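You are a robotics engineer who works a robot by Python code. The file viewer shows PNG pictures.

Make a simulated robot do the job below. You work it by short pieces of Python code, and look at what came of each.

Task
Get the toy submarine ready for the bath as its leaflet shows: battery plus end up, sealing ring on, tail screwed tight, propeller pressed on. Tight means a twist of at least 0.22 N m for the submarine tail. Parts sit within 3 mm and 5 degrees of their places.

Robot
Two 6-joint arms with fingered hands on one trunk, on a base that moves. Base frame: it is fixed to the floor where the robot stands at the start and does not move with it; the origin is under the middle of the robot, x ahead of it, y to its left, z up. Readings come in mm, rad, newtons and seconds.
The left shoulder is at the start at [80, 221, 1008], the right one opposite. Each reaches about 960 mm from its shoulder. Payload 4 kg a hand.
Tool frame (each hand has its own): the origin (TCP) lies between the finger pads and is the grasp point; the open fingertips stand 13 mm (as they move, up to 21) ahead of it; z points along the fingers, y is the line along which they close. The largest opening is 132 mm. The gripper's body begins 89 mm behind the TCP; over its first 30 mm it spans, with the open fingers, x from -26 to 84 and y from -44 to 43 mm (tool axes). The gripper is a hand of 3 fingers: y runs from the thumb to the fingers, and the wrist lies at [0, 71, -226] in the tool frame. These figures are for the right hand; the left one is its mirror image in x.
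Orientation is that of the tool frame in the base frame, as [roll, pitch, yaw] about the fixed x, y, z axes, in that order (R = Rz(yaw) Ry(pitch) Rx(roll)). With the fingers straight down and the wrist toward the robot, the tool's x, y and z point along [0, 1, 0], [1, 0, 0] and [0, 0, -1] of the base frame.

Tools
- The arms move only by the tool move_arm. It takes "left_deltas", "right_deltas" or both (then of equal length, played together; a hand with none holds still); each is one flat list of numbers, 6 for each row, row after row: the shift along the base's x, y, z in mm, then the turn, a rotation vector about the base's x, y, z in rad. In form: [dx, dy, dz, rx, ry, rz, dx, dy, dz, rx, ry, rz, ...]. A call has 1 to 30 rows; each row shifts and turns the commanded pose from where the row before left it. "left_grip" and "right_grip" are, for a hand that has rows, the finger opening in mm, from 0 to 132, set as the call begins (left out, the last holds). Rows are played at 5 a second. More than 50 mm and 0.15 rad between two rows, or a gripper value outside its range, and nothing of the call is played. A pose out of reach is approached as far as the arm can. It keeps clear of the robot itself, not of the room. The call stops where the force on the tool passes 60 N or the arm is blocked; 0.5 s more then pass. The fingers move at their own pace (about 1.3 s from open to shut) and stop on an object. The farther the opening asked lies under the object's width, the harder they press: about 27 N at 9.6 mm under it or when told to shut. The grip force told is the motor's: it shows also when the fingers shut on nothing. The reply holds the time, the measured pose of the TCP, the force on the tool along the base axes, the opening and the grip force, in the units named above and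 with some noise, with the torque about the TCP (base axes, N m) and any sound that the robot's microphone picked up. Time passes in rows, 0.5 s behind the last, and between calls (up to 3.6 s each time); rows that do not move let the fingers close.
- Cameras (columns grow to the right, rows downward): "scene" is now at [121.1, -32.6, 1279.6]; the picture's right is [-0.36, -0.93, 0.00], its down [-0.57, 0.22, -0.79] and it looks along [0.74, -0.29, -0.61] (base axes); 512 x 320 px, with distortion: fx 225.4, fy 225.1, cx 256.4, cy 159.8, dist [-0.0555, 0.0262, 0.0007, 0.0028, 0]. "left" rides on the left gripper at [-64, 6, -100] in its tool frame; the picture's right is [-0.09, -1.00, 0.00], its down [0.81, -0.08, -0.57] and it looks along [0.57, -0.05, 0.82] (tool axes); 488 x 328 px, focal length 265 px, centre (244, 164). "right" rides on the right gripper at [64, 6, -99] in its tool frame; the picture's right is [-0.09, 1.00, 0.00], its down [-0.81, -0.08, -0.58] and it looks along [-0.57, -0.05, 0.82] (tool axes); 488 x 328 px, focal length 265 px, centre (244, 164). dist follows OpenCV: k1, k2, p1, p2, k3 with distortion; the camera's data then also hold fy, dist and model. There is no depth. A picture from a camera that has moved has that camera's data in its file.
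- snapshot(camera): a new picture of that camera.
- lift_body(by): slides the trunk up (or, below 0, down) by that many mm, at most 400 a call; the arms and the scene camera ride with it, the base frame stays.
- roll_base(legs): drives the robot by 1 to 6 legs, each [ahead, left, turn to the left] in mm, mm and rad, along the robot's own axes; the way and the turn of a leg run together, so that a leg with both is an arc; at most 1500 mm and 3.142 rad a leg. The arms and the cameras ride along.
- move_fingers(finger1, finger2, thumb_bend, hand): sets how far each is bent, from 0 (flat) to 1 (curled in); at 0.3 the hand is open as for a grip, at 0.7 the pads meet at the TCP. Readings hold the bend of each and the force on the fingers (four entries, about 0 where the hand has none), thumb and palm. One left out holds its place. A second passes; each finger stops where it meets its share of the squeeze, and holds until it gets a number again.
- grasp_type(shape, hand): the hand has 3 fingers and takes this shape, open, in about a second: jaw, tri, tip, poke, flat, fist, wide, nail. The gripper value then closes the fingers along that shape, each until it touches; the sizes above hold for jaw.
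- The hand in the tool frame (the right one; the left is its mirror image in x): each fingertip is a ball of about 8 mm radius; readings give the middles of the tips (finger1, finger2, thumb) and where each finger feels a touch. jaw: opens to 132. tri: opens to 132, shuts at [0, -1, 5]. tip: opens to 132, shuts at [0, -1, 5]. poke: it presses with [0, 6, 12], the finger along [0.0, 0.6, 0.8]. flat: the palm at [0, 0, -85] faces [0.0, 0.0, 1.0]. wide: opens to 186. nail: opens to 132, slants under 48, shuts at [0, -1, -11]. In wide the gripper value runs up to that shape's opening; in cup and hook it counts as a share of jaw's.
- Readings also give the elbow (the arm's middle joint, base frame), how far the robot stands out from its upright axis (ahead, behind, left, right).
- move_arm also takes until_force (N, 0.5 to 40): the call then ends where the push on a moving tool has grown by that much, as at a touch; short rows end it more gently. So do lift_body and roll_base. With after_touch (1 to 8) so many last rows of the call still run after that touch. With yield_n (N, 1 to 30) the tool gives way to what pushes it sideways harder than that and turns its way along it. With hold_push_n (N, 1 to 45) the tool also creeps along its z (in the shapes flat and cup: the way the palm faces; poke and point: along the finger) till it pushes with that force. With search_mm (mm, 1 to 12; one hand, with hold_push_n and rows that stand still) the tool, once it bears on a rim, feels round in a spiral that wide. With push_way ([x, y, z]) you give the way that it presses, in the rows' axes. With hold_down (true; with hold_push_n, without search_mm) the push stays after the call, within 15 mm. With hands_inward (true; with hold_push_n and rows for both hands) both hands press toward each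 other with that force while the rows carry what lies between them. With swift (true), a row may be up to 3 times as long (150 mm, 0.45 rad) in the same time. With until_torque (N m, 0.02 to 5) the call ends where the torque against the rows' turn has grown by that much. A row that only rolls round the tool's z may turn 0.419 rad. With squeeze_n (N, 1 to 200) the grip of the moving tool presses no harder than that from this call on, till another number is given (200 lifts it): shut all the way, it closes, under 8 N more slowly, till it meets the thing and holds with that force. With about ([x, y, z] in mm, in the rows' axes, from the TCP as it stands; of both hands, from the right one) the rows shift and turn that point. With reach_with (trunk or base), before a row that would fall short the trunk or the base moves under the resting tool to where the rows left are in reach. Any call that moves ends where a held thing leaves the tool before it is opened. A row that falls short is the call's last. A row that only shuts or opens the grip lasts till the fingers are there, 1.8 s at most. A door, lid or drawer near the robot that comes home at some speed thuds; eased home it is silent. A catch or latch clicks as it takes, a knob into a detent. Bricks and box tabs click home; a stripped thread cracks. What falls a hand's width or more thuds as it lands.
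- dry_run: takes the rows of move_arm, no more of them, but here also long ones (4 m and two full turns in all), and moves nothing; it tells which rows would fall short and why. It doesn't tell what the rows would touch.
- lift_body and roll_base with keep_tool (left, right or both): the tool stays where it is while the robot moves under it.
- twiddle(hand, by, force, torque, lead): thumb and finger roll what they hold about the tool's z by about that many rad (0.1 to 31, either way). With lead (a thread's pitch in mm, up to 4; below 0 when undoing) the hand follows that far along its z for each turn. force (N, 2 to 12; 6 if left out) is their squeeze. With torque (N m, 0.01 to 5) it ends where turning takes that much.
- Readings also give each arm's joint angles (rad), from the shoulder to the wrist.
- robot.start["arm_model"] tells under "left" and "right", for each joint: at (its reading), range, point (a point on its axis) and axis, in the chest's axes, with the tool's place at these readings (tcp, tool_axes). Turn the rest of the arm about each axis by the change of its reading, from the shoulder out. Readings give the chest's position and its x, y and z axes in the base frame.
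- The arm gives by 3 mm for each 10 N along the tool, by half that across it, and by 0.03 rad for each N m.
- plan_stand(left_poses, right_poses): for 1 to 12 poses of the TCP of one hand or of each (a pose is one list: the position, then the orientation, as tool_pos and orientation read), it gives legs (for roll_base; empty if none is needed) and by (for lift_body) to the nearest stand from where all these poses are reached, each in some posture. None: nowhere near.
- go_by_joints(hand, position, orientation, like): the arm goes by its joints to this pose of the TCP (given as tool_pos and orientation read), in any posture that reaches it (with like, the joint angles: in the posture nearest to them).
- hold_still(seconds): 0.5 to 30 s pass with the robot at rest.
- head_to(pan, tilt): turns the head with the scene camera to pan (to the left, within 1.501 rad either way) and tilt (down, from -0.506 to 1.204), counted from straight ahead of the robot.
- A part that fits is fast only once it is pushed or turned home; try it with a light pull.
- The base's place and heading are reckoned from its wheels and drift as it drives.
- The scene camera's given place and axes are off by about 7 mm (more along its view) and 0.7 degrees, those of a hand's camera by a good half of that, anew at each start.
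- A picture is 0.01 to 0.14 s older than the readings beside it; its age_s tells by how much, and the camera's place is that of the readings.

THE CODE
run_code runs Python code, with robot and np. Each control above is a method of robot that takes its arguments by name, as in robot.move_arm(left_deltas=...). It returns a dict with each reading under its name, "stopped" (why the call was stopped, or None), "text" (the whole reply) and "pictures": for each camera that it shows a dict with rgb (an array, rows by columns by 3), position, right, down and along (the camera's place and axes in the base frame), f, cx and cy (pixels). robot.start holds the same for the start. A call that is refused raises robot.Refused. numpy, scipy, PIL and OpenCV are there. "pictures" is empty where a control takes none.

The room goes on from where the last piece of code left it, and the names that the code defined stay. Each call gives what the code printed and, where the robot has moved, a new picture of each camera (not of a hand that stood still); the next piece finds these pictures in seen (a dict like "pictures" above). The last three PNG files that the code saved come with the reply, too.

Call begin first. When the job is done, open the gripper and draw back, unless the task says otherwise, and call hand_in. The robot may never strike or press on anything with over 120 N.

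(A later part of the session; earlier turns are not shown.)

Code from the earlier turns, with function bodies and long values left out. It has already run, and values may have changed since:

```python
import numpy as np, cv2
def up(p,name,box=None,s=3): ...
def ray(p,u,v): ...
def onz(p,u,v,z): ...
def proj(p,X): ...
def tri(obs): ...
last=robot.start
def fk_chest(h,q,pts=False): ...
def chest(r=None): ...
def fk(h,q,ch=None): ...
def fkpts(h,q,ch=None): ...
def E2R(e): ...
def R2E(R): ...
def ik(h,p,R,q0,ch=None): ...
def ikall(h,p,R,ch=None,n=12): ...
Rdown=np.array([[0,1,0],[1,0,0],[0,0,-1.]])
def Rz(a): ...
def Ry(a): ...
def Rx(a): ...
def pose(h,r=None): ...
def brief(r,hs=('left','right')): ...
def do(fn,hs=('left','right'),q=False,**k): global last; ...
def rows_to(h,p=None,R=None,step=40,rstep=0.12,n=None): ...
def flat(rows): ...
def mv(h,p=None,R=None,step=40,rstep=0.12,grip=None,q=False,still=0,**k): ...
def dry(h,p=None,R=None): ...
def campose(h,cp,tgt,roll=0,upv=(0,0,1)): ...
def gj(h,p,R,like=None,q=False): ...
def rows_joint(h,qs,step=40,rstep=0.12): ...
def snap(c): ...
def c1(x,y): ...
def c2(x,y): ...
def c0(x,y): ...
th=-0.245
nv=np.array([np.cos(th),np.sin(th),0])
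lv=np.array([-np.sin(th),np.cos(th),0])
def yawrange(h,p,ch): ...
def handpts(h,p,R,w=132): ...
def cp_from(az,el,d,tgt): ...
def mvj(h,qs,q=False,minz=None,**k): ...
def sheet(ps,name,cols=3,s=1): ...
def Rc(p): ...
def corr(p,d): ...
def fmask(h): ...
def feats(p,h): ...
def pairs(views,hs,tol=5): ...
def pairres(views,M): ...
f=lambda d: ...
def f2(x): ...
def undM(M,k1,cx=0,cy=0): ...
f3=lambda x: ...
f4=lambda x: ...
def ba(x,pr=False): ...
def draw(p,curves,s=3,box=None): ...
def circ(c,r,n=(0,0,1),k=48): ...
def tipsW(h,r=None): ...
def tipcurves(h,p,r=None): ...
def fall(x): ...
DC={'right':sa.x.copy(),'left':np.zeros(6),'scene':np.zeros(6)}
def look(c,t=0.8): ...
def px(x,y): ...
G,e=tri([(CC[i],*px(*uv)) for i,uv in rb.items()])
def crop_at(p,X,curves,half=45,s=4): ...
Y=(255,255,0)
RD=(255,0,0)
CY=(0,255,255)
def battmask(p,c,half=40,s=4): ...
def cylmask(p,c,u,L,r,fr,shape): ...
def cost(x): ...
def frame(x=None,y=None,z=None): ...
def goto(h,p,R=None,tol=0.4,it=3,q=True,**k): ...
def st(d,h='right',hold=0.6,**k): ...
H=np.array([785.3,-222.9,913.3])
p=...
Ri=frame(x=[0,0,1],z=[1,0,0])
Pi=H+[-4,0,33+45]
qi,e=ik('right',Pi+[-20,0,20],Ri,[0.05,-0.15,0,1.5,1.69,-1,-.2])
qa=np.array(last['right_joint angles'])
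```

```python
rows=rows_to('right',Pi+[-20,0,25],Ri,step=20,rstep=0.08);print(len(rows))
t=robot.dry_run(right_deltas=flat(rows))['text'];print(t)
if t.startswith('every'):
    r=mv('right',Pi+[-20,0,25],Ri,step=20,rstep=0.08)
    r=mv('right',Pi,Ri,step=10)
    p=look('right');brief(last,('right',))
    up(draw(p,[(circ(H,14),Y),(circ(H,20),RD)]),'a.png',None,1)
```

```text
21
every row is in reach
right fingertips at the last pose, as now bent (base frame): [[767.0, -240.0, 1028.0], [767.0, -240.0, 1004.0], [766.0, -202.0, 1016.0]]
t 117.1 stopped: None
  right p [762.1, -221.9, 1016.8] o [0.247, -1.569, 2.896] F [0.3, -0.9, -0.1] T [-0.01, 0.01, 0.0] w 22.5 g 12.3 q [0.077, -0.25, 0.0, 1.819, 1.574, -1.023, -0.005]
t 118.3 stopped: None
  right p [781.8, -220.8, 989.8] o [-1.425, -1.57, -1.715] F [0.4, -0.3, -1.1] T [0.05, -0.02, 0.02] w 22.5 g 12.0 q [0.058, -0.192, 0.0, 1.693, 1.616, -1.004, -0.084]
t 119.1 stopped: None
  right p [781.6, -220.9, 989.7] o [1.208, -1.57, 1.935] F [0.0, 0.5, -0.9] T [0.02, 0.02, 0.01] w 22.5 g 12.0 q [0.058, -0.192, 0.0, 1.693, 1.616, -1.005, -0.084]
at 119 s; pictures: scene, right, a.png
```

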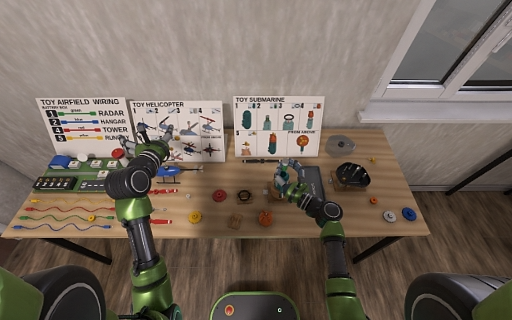

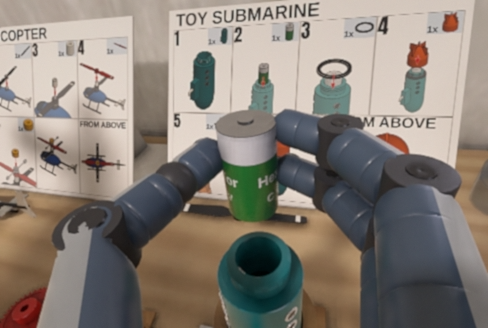

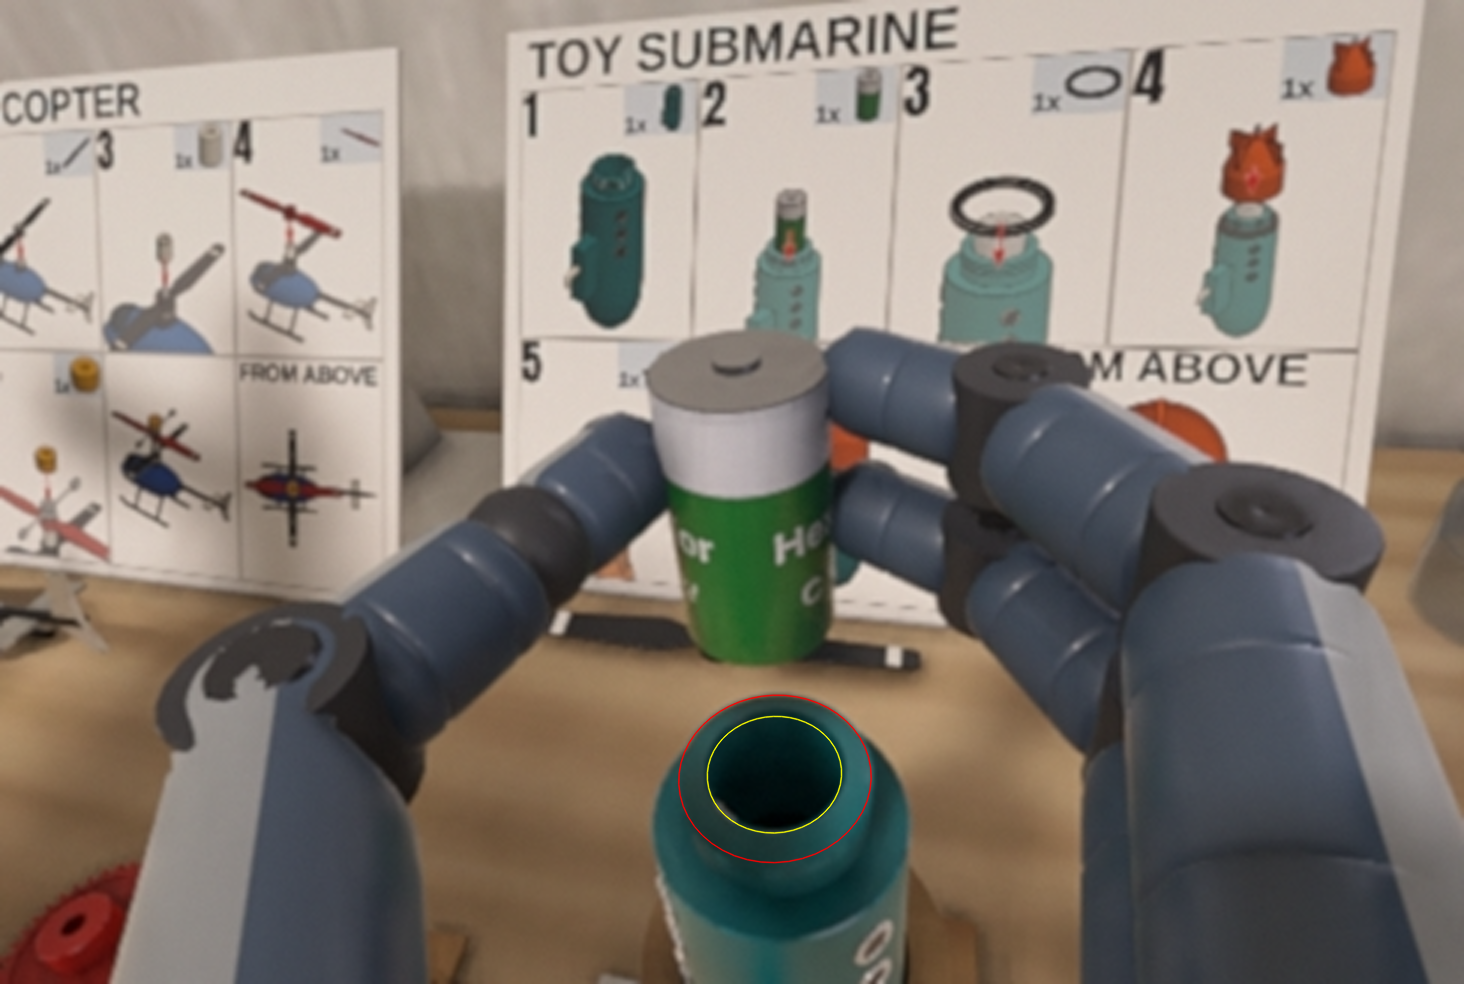

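```python
def sideview(az=115,el=26,d=270,tgt=None):
    tgt=H+[0,0,12] if tgt is None else tgt
    cp=cp_from(np.radians(az),np.radians(el),d,tgt);return campose('left',cp,tgt+[0,0,-5])
pL,RL=sideview()
qL,e=ik('left',pL,RL,[-0.05,0.2,0,1.1,1.55,-1.7,-0.4]);print(pL,qL,e,fkpts('left',qL).round().tolist(),handpts('left',pL,RL).round().tolist())
print(handpts('right',H+[-4,0,21],Ri,26).round().tolist())
pL0=pL-RL[:,2]*60+[0,0,110]
qL0,e=ik('left',pL0,RL,qL);print(qL0,e)
qa=np.array(last['left_joint angles'])
for t in np.linspace(0,1,7):
    p_,R_=fk('left',qa+(qL0-qa)*t);hp=handpts('left',p_,R_);print(p_,hp[:,2].min().round(),(hp@nv).max().round())
```

```text
[759.128 -90.813 995.897] [ 0.047  0.143  0.     1.267  1.573 -1.879 -0.314] 4.57387468886294e-13 [[370.0, 226.0, 1531.0], [370.0, 226.0, 1428.0], [386.0, 223.0, 1316.0], [460.0, 208.0, 1062.0], [560.0, 188.0, 1007.0], [785.0, 143.0, 970.0], [752.0, 82.0, 974.0]] [[843.0, -88.0, 993.0], [840.0, -85.0, 1017.0], [681.0, -120.0, 990.0], [833.0, -29.0, 969.0], [826.0, -22.0, 1024.0], [668.0, -59.0, 981.0], [737.0, 13.0, 1066.0], [730.0, 47.0, 1061.0], [741.0, 21.0, 939.0], [786.0, 143.0, 970.0]]
[[794.0, -252.0, 946.0], [794.0, -252.0, 922.0], [794.0, -193.0, 934.0], [731.0, -305.0, 962.0], [731.0, -305.0, 906.0], [731.0, -139.0, 934.0], [686.0, -229.0, 1018.0], [651.0, -229.0, 1018.0], [661.0, -223.0, 894.0], [555.0, -294.0, 934.0]]
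[ 0.183  0.059  0.     1.668  1.699 -1.996  0.034] 2.43593503082089e-11
[ 885.549  218.664 1161.611] 1149.0 856.0
[ 891.493  160.848 1110.517] 1091.0 854.0
[ 881.518  100.995 1073.295] 1053.0 855.0
[ 857.542   45.178 1053.427] 1037.0 868.0
[ 823.52     0.246 1052.429] 1041.0 862.0
[ 784.957  -27.269 1068.772] 1043.0 842.0
[ 747.77   -32.517 1097.381] 1041.0 814.0
at 119 s; pictures: none, as the robot has not moved
```

```python
qL0=qL0.copy();qL0[5]=-1.9
r=mvj('left',[qL0],minz=960)
r=mv('left',pL,RL,step=20,until_force=8)
pl=look('left');brief(last)
up(draw(pl,[(circ(H,14),Y),(circ(H,20),RD)]),'a.png',None,1)
```

```text
t 123.0 stopped: None
  left p [773.0, -32.7, 1099.0] o [0.46, 1.4, -0.817] F [-1.1, -0.1, 0.6] T [-0.02, -0.01, 0.0] w 132.0 g 0.1 q [0.187, 0.058, 0.0, 1.669, 1.698, -1.906, 0.031]
t 128.2 stopped: None
  left p [757.3, -92.2, 996.3] o [0.559, 1.405, -0.806] F [0.7, 0.0, 0.4] T [-0.03, 0.03, -0.01] w 132.0 g 0.0 q [0.044, 0.126, 0.0, 1.297, 1.578, -1.869, -0.298]
t 129.0 stopped: None
  left p [757.2, -92.2, 996.4] o [0.564, 1.406, -0.801] F [0.2, -0.3, -0.2] T [-0.02, 0.01, -0.01] w 132.0 g 0.1 q [0.044, 0.126, 0.0, 1.297, 1.578, -1.869, -0.298]
  right p [781.5, -221.1, 989.7] o [1.208, -1.57, 1.935] F [0.0, 0.8, -1.4] T [0.0, 0.02, -0.02] w 22.5 g 11.9 q [0.058, -0.194, 0.0, 1.695, 1.616, -1.005, -0.084]
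at 129 s; pictures: scene, left, a.png
```

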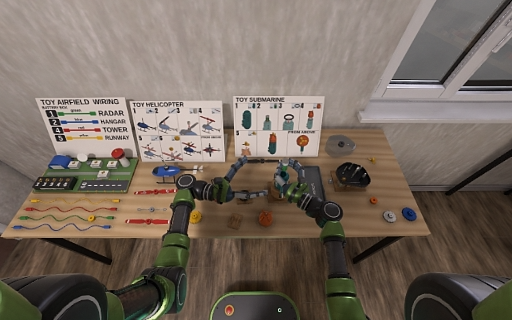

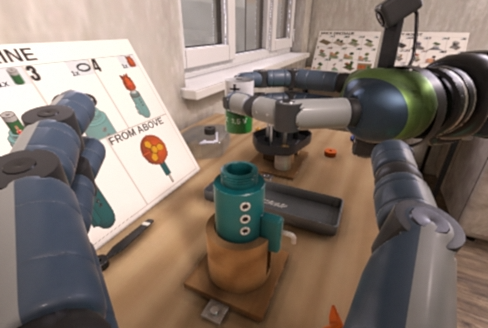

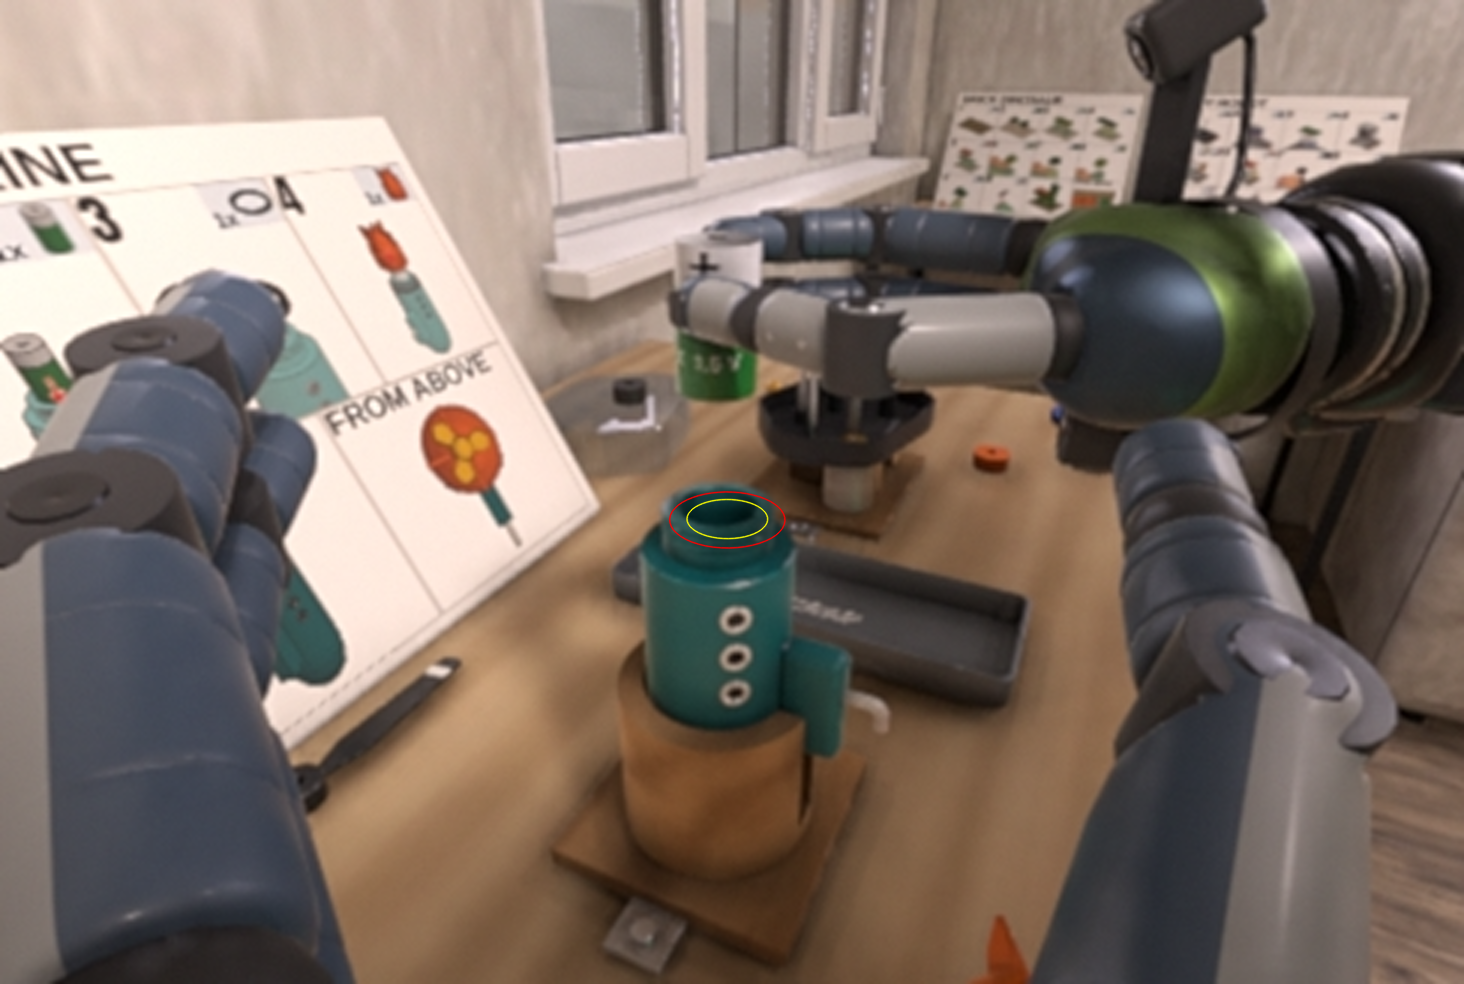

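```python
DC['left']=np.array([3.3,3.3,0,0,0,0])
def both(curves=lambda p:[],c=None,half=(60,45),s=(6,8),name='a.png'):
    do('hold_still',q=True,seconds=0.6)
    pr=corr(snap('right'),DC['right']);pl=corr(snap('left'),DC['left']);pr['r']=pl['r']=last
    c=H if c is None else c
    sheet([crop_at(pr,c,curves(pr),half[0],s[0]),crop_at(pl,c,curves(pl),half[1],s[1])],name,2);return pr,pl
def T2W(X,h='right'):
    p,R=pose(h);return np.array(X,float)@R.T+p
r=mv('right',H+[-4,0,33+6],Ri,step=8,until_force=3,still=1)
cb=lambda p:[(circ(H,14),Y),(circ(H,20),RD),(T2W(circ([-33,0,4],13.1,[1,0,0])),CY),(T2W(circ([15.5,0,4],13.1,[1,0,0])),CY)]
pr,pl=both(cb,H+[0,0,20],(72,45),(5,8));brief(last,('right',))
```

```text
t 131.0 stopped: None
  right p [780.3, -224.1, 952.6] o [-1.425, -1.57, -1.715] F [0.0, -0.1, -0.1] T [-0.02, 0.0, -0.01] w 22.5 g 12.1 q [0.065, -0.169, 0.0, 1.559, 1.686, -1.019, -0.215]
t 131.6 stopped: None
  right p [780.3, -224.0, 952.5] o [1.208, -1.57, 1.935] F [-0.5, -0.2, -0.5] T [0.0, 0.0, 0.01] w 21.5 g 11.3 q [0.065, -0.169, 0.0, 1.559, 1.684, -1.019, -0.215]
at 132 s; pictures: scene, right, a.png
```

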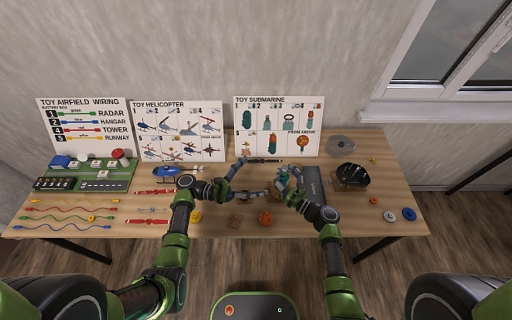

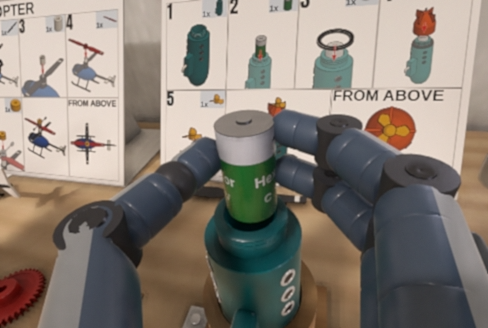

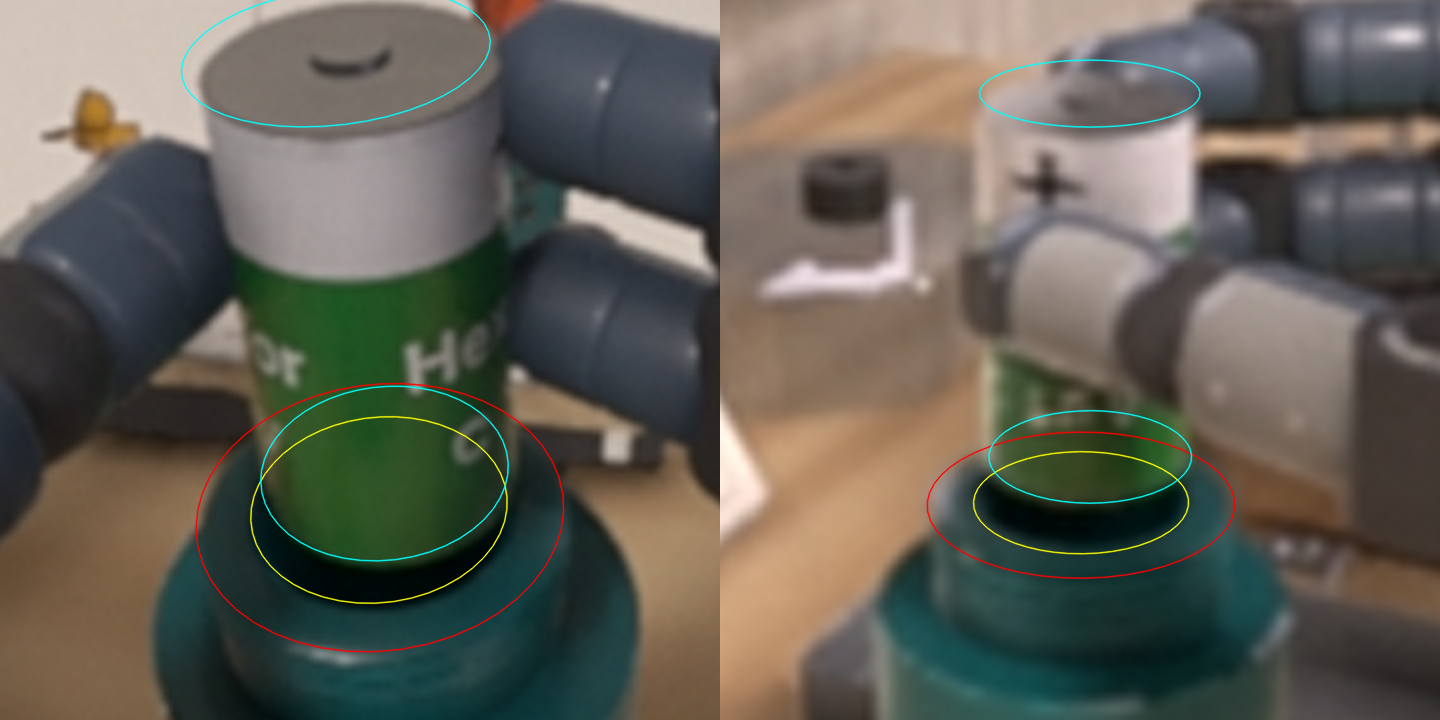

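```python
for i in range(3):
    pr,pl=both(cb,H+[0,0,20],(72,45),(5,8));print(last['right_width'],last['right_fingertips'],last['right_finger forces'],last['right_tool_pos'])
print(last['text'])
```

```text
21.5 [[11.9, 18.7, 4.0], [-12.8, 19.0, 4.6], [0.0, -19.1, 4.9]] [5.1, 5.5, 0.0, 0.1, 10.6, 0.1] [780.2, -224.0, 952.5]
21.5 [[11.9, 18.7, 4.0], [-12.8, 19.0, 4.6], [0.0, -19.1, 4.9]] [5.2, 5.5, 0.1, 0.1, 10.6, 0.0] [780.2, -224.0, 952.5]
22.0 [[11.9, 18.7, 4.0], [-12.8, 19.0, 4.6], [-0.5, -18.9, 3.7]] [5.5, 6.0, 0.1, 0.1, 11.5, 0.0] [780.2, -224.0, 952.5]
time: 133.4
left_tool_pos: [757.2, -92.2, 996.4]
left_orientation: [0.564, 1.406, -0.801]
left_wrist_force: [0.6, 0.0, 0.4]
left_mean force: [-0.09, 0.29, -0.53]
left_ft_torque: [0.0, -0.01, 0.0]
left_width: 132.0
left_finger_force: 0.0
left_shape: jaw
left_bend: [0.3, 0.3, 0.3]
left_finger forces: [0.0, 0.0, 0.1, 0.1, 0.0, 0.0]
left_fingertips: [[-11.8, 74.3, 5.2], [11.9, 74.4, 4.8], [0.0, -75.1, 3.8]]
left_joint angles: [0.044, 0.126, 0.0, 1.297, 1.578, -1.869, -0.298]
left_elbow: [454.4, 210.4, 1060.4]
right_tool_pos: [780.2, -224.0, 952.5]
right_orientation: [1.208, -1.57, 1.935]
right_wrist_force: [1.4, 0.4, -0.4]
right_mean force: [-0.01, 0.17, -0.46]
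right_ft_torque: [-0.02, 0.01, 0.01]
right_width: 22.0
right_finger_force: 11.7
right_shape: jaw
right_bend: [0.64, 0.64, 0.65]
right_finger forces: [5.5, 6.0, 0.1, 0.1, 11.5, 0.0]
right_fingertips: [[11.9, 18.7, 4.0], [-12.8, 19.0, 4.6], [-0.5, -18.9, 3.7]]
right_touch: [[11.9, 12.6, 4.1], [-11.0, 12.9, 2.9], [0.0, -13.2, 4.4]]
right_joint angles: [0.065, -0.169, 0.0, 1.559, 1.684, -1.019, -0.215]
right_elbow: [239.1, -195.7, 1050.5]
trunk travel left (down, up): [-680.0, 160.0]
robot x, y, heading: [242.2, 29.3, -0.245]
stands out: [614.0, 290.0, 295.0, 299.0]
chest position: [242.2, 31.5, 1427.3]
chest axes: [[0.9699, -0.2435, -0.0018], [0.2435, 0.9699, 0.0], [0.0018, -0.0005, 1.0]]
head pan, tilt: [0.0, 0.948]
at 133 s; pictures: scene, a.png
```

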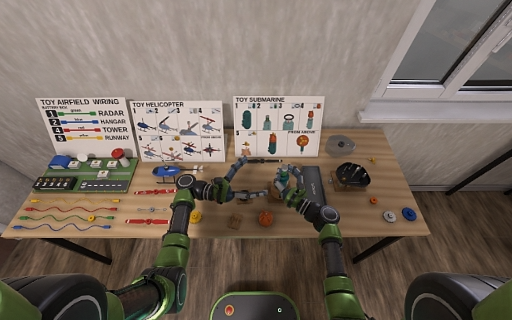

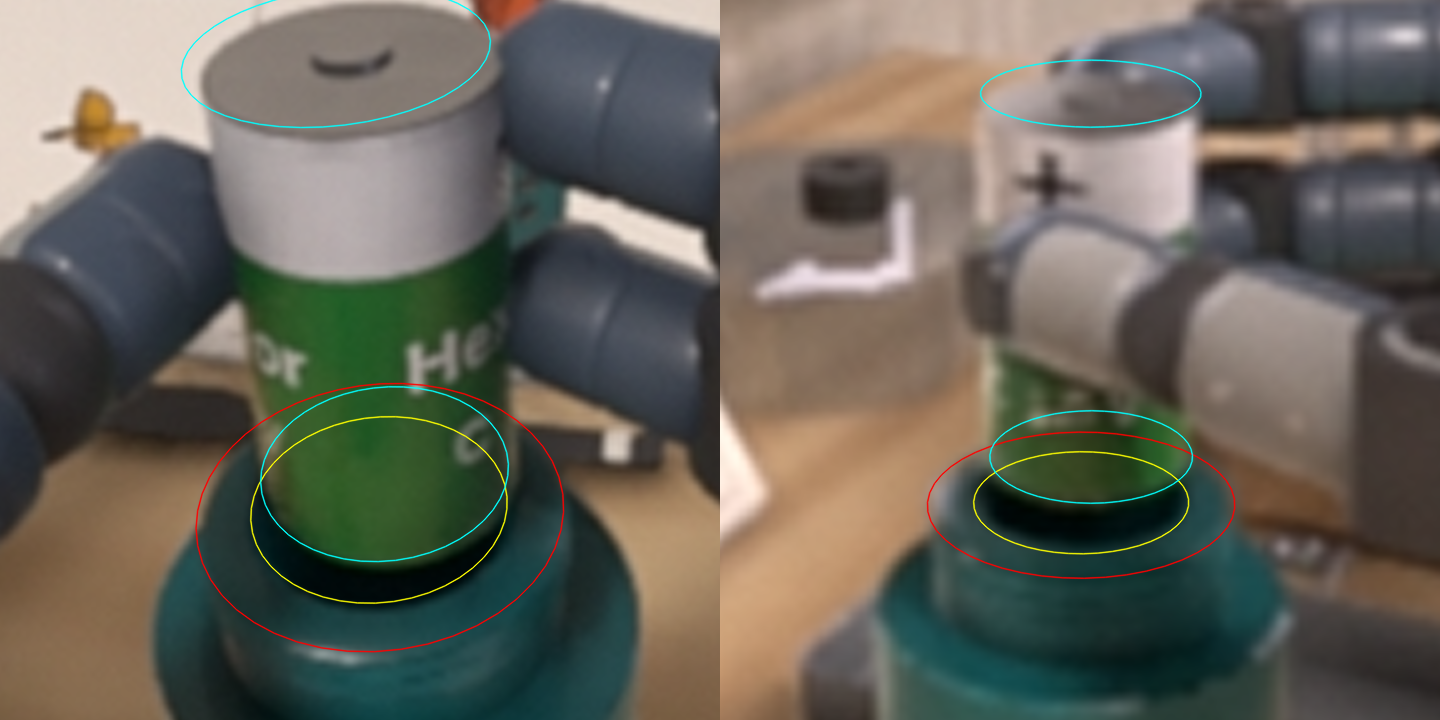

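```python
st([0.5,0.8,-2])
r=do('move_arm',('right',),right_deltas=[0,0,-1.5,0,0,0]*9,until_force=3)
pr,pl=both(cb,H+[0,0,10],(72,45),(5,8));brief(last,('right',));print(last['right_mean force'],last['right_finger forces'])
```

```text
[ 0.5  0.8 -2.   0.   0.   0. ] [780.3, -223.4, 949.8] [780.3, -223.5, 949.9] [1.208, -1.57, 1.935] [0.4, 0.5, -0.3]
t 136.7 stopped: None
  right p [782.1, -224.1, 935.6] o [1.208, -1.57, 1.935] F [-0.5, -0.5, 0.0] T [0.05, 0.03, -0.03] w 22.1 g 11.8 q [0.061, -0.154, 0.0, 1.499, 1.714, -1.023, -0.267]
t 137.3 stopped: None
  right p [782.1, -224.1, 935.5] o [1.208, -1.57, 1.935] F [0.6, -0.2, 0.7] T [0.01, 0.01, -0.01] w 22.1 g 11.9 q [0.061, -0.154, 0.0, 1.499, 1.714, -1.023, -0.267]
[-0.09, 0.1, -0.68] [5.9, 5.9, 0.0, 0.0, 11.9, 0.0]
at 137 s; pictures: scene, right, a.png
```

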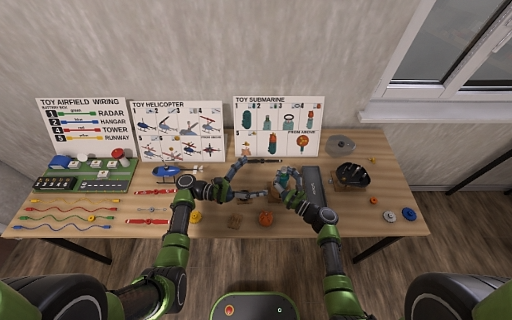

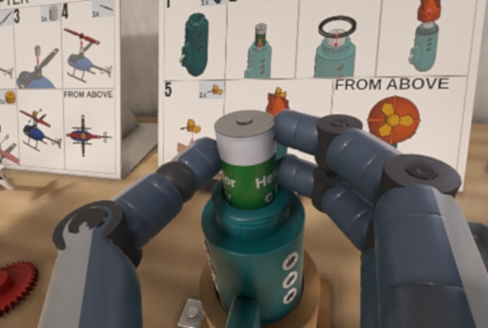

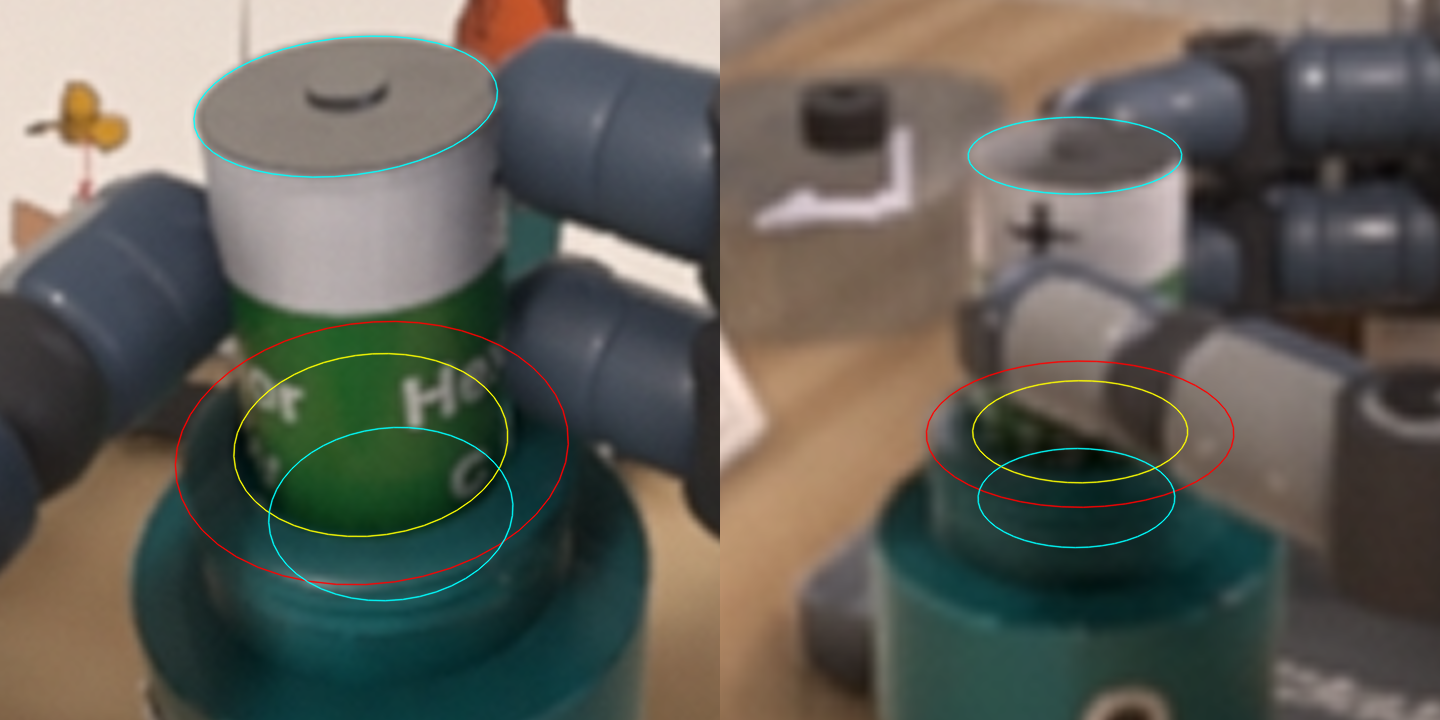

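```python
r=do('move_arm',('right',),right_deltas=[0,0,-1,0,0,0]*2,until_force=2)
r=do('move_arm',('right',),right_deltas=[0]*6*4,squeeze_n=1)
r=do('move_arm',('right',),right_deltas=[0]*6*4,right_grip=32)
pr,pl=both(cb,H+[0,0,10],(72,45),(5,8));brief(last,('right',));print(last['right_mean force'],last['right_finger forces'])
```

```text
t 138.1 stopped: None
  right p [781.7, -223.4, 934.1] o [1.208, -1.57, 1.935] F [-1.1, 0.6, -0.3] T [0.03, -0.02, 0.01] w 22.1 g 11.7 q [0.061, -0.152, 0.0, 1.487, 1.719, -1.025, -0.278]
t 139.4 stopped: None
  right p [781.7, -223.3, 934.2] o [1.208, -1.57, 1.935] F [-0.7, 0.1, -0.9] T [-0.05, 0.01, 0.04] w 21.6 g 1.6 q [0.061, -0.152, 0.0, 1.487, 1.719, -1.025, -0.278]
t 140.9 stopped: None
  right p [781.8, -223.4, 934.3] o [1.208, -1.57, 1.935] F [-0.1, 0.0, -0.5] T [0.03, 0.01, 0.0] w 30.5 g 0.1 q [0.061, -0.152, 0.0, 1.487, 1.719, -1.025, -0.278]
t 141.5 stopped: None
  right p [781.8, -223.4, 934.3] o [1.208, -1.57, 1.935] F [0.2, -0.7, -0.3] T [0.0, 0.01, -0.01] w 30.5 g 0.1 q [0.061, -0.152, 0.0, 1.487, 1.719, -1.025, -0.278]
[0.28, 0.24, -0.23] [0.1, 0.1, 0.0, 0.1, 0.1, 0.1]
at 142 s; pictures: scene, right, a.png
```

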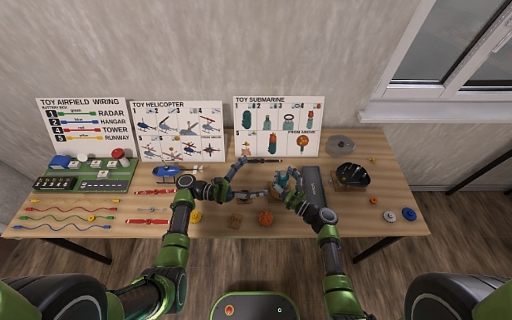

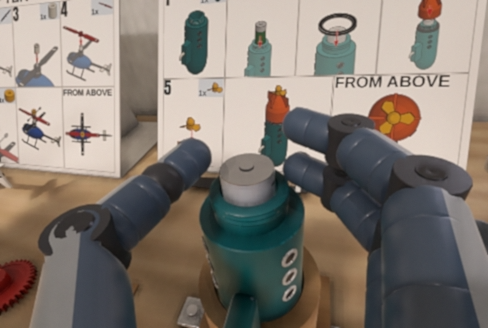

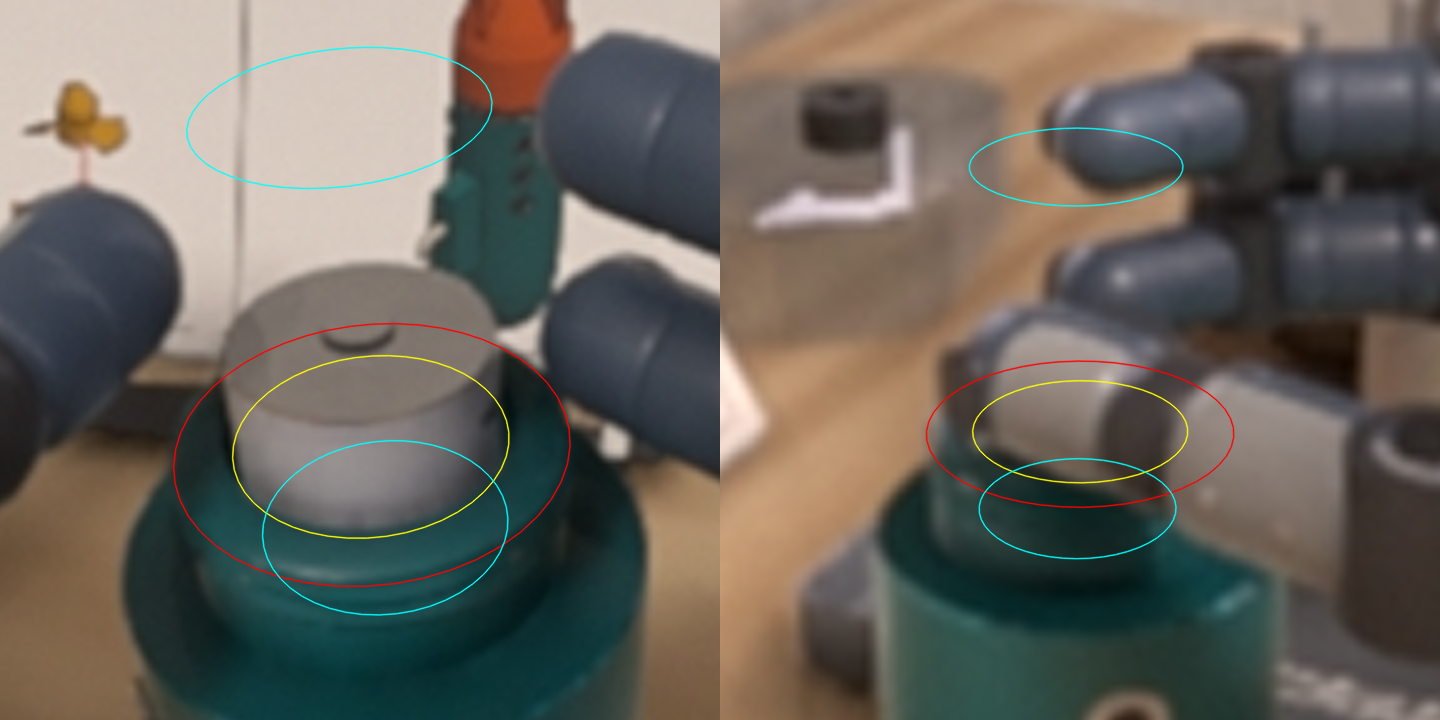

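```python
r=do('move_arm',('right',),right_deltas=[0,0,10,0,0,0]*2+[-10,0,20,0,0,0]*4,right_grip=60,squeeze_n=200)
ch_=lambda p:[(circ(H,20),RD),(circ(H+[0,0,12],13.1),CY),(circ(H-[0,0,16],28),Y)]
pr,pl=both(ch_,H,(45,45),(8,8));L0=pl
up(pl,'b.png',(190,125,290,225),10)
```

```text
t 143.2 stopped: None
  right p [741.6, -223.2, 1034.6] o [3.072, -1.565, 0.072] F [-0.4, -0.4, -0.1] T [0.04, 0.05, -0.01] w 60.1 g 0.0 q [0.106, -0.304, 0.0, 1.916, 1.545, -1.052, 0.051]
at 144 s; pictures: scene, right, a.png, b.png
```

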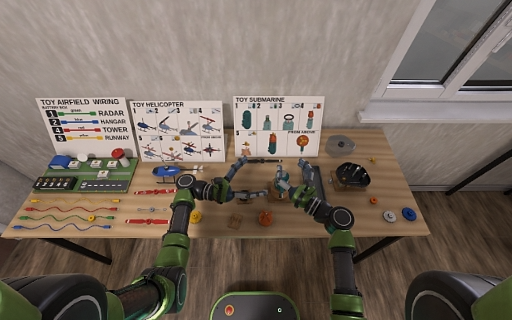

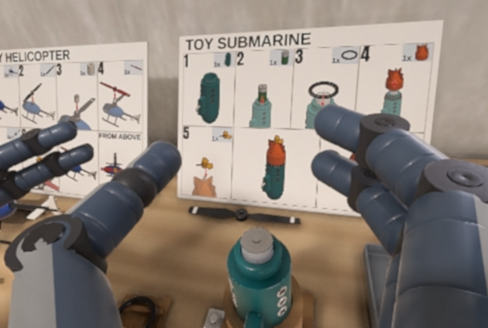

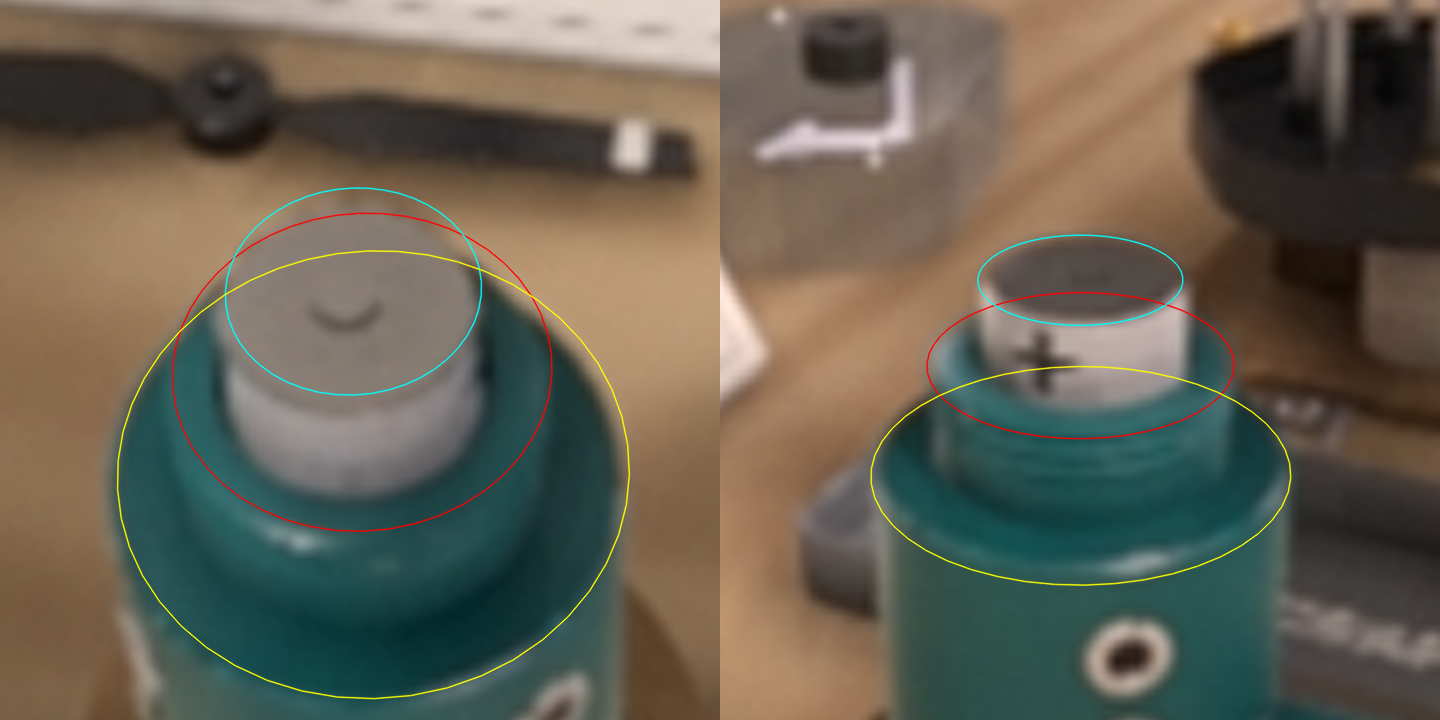

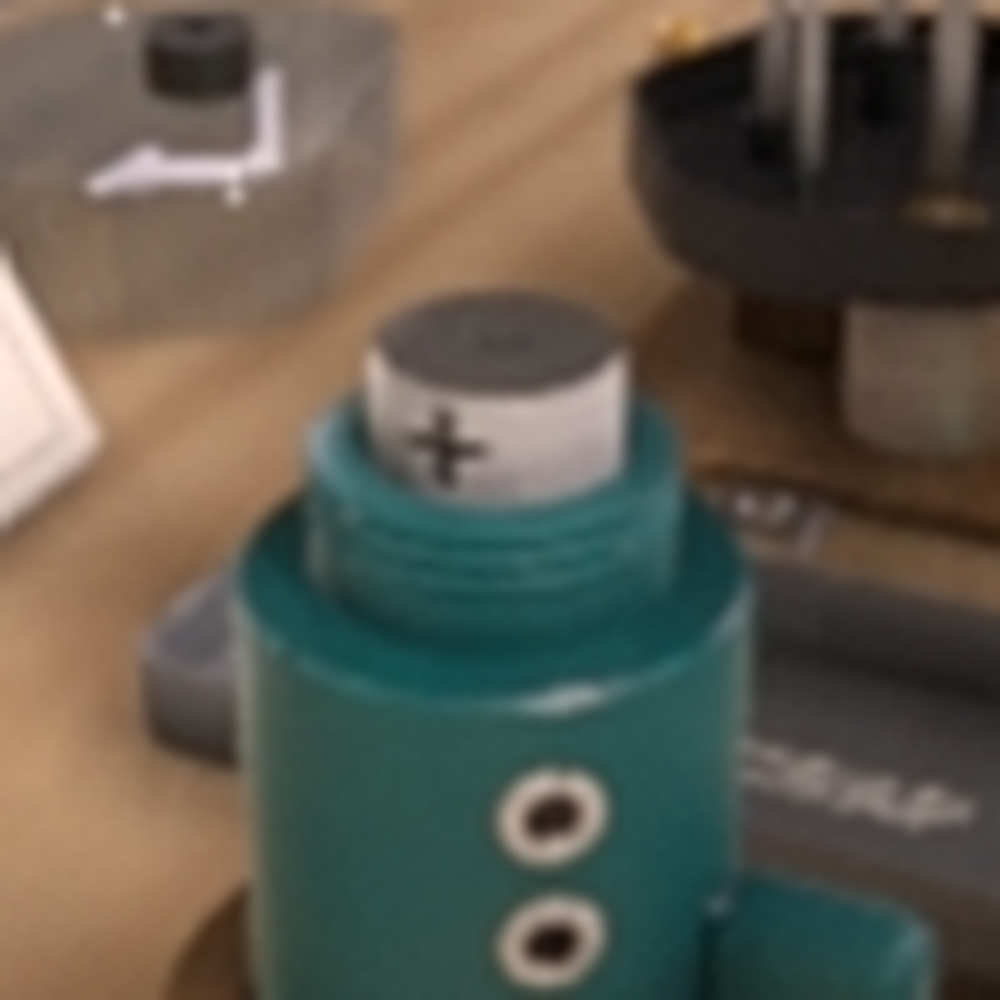

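```python
qLview=np.array(last['left_joint angles'])
qLpark=np.array([0.45,-0.15,0,2.0,1.2,-1.4,0.4]);print(fk('left',qLpark)[0])
r=mvj('left',[qL0,qLpark],minz=930)
for yaw in (120,135,150,165,175):
    R=Rz(th+np.radians(yaw))@Rdown
    print(yaw,[ (np.round(q,2).tolist(),round(e,1)) for q,e in [ik('right',P,R,[0,0.3,0,1.5,-0.4,-1.2,-2.4]) for P in (G+[0,0,5],G+[0,0,190],H+[0,0,-8],H+[0,0,60])]])
```

```text
[ 861.213  150.346 1040.79 ]
t 146.9 stopped: None
  left p [863.7, 149.7, 1040.9] o [2.604, 1.267, 2.214] F [0.9, 0.1, -0.2] T [-0.01, 0.02, -0.01] w 132.0 g 0.1 q [0.45, -0.145, 0.0, 1.995, 1.204, -1.403, 0.4]
120 [([-0.63, 0.6, 0.0, 0.66, -0.7, -1.41, -1.3], np.float64(0.0)), ([-0.63, 0.53, 0.0, 1.34, -0.73, -1.87, -1.69], np.float64(0.0)), ([-0.34, 0.35, 0.0, 1.46, -0.68, -1.63, -1.86], np.float64(0.0)), ([-0.34, 0.39, 0.0, 1.6, -0.7, -1.77, -1.98], np.float64(0.0))]
135 [([-0.63, 0.51, 0.0, 0.82, -0.72, -1.29, -1.54], np.float64(0.0)), ([-0.63, 0.48, 0.0, 1.43, -0.7, -1.73, -1.91], np.float64(0.0)), ([-0.33, 0.3, 0.0, 1.53, -0.62, -1.49, -2.09], np.float64(0.0)), ([-0.33, 0.34, 0.0, 1.67, -0.61, -1.64, -2.19], np.float64(0.0))]
150 [([-0.62, 0.44, 0.0, 0.94, -0.69, -1.15, -1.78], np.float64(0.0)), ([-0.62, 0.43, 0.0, 1.5, -0.62, -1.59, -2.13], np.float64(0.0)), ([-0.3, 0.26, 0.0, 1.58, -0.5, -1.36, -2.33], np.float64(0.0)), ([-0.3, 0.31, 0.0, 1.72, -0.49, -1.52, -2.42], np.float64(0.0))]
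165 [([-0.6, 0.39, 0.0, 1.02, -0.61, -1.0, -2.05], np.float64(0.0)), ([-0.6, 0.39, 0.0, 1.57, -0.51, -1.47, -2.36], np.float64(0.0)), ([-0.27, 0.23, 0.0, 1.63, -0.35, -1.25, -2.6], np.float64(0.0)), ([-0.27, 0.28, 0.0, 1.76, -0.34, -1.43, -2.67], np.float64(0.0))]
175 [([-0.58, 0.36, 0.0, 1.07, -0.52, -0.91, -2.26], np.float64(0.0)), ([-0.58, 0.36, 0.0, 1.6, -0.41, -1.4, -2.52], np.float64(0.0)), ([-0.25, 0.22, 0.0, 1.64, -0.23, -1.2, -2.8], np.float64(0.0)), ([-0.25, 0.26, 0.0, 1.78, -0.22, -1.38, -2.84], np.float64(0.0))]
at 147 s; pictures: scene, left
```

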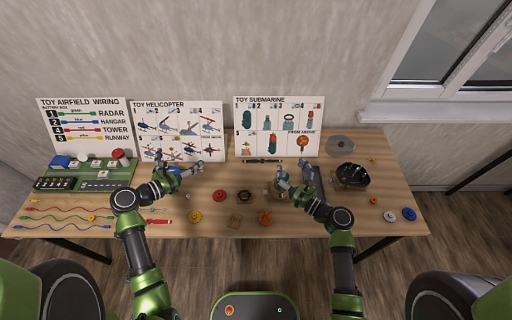

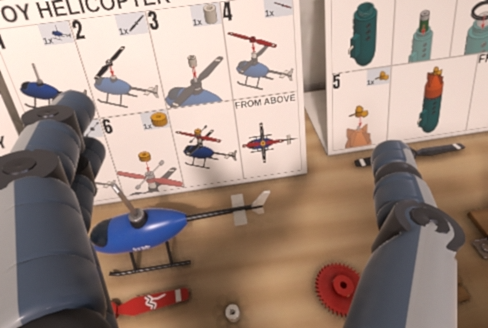

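```python
Rr=Rz(th+np.radians(180))@Rdown
qr,e=ik('right',G+[0,0,240],Rr,[-0.58,0.36,0,1.6,-0.41,-1.4,-2.52]);print(qr,e)
qa=np.array(last['right_joint angles']);qm=np.array([-0.1,0.15,0,1.95,0.5,-1.2,-1.2])
LP=handpts('left',*pose('left'))
for a,b in((qa,qm),(qm,qr)):
  for t in np.linspace(0,1,6):
    p_,R_=fk('right',a+(b-a)*t);hp=handpts('right',p_,R_,60);print(p_,hp[:,2].min().round(),(hp@nv).max().round(),np.linalg.norm(hp[:,None]-LP[None],axis=2).min().round())
```

```text
[-0.569  0.402  0.     1.698 -0.354 -1.491 -2.657] 4.082017870727445e-13
[ 739.887 -222.391 1035.643] 995.0 796.0 249.0
[ 769.772 -205.308 1071.963] 1016.0 823.0 235.0
[ 793.886 -180.807 1103.31 ] 1028.0 838.0 224.0
[ 813.456 -154.304 1126.199] 1034.0 842.0 212.0
[ 830.714 -131.986 1140.323] 1050.0 858.0 208.0
[ 847.835 -119.249 1148.579] 1077.0 881.0 216.0
[ 847.835 -119.249 1148.579] 1077.0 881.0 216.0
[ 843.333  -79.084 1103.093] 1061.0 875.0 149.0
[ 833.489  -55.408 1060.652] 1033.0 880.0 106.0
[ 821.523  -47.385 1028.005] 1007.0 881.0 91.0
[ 810.249  -51.142 1010.664] 995.0 880.0 111.0
[ 801.356  -60.721 1011.94 ] 999.0 876.0 121.0
at 147 s; pictures: none, as the robot has not moved
```

```python
r=mv('left',pose('left')[0]+lv*50,q=True);qLpark=np.array(last['left_joint angles'])
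r=mvj('right',[qm,qr],minz=960)
do('grasp_type',q=True,shape='tri',hand='right')
r=mv('right',G+[0,0,50],Rr,step=25,grip=70,until_force=5,still=1)
p=look('right');RV=[p];brief(last,('right',))
up(draw(p,[(circ(G,21),Y),(circ(G,26.5),CY)]),'a.png',None,1)
```

```text
t 154.4 stopped: None
  right p [826.8, -47.6, 1033.3] o [2.79, 0.673, -2.457] F [-1.3, 0.0, -1.0] T [0.04, 0.02, -0.01] w 60.3 g 0.1 q [-0.36, 0.284, 0.0, 1.817, 0.031, -1.354, -2.014]
t 156.6 stopped: None
  right p [802.8, -59.6, 1010.5] o [3.137, 0.004, -1.815] F [0.0, 0.5, 0.0] T [-0.04, 0.02, -0.02] w 60.3 g 0.1 q [-0.569, 0.398, 0.0, 1.707, -0.349, -1.492, -2.656]
t 166.4 stopped: None
  right p [801.0, -63.8, 823.6] o [-3.138, 0.004, -1.813] F [0.2, -0.4, 0.7] T [0.01, 0.02, -0.03] w 69.4 g 0.1 q [-0.565, 0.302, 0.0, 1.286, -0.415, -1.007, -2.459]
t 167.2 stopped: None
  right p [800.6, -63.9, 823.8] o [-3.138, 0.004, -1.813] F [0.0, -0.3, -0.5] T [-0.01, 0.0, 0.03] w 69.4 g 0.0 q [-0.565, 0.302, 0.0, 1.288, -0.415, -1.009, -2.459]
at 167 s; pictures: scene, right, left, a.png
```

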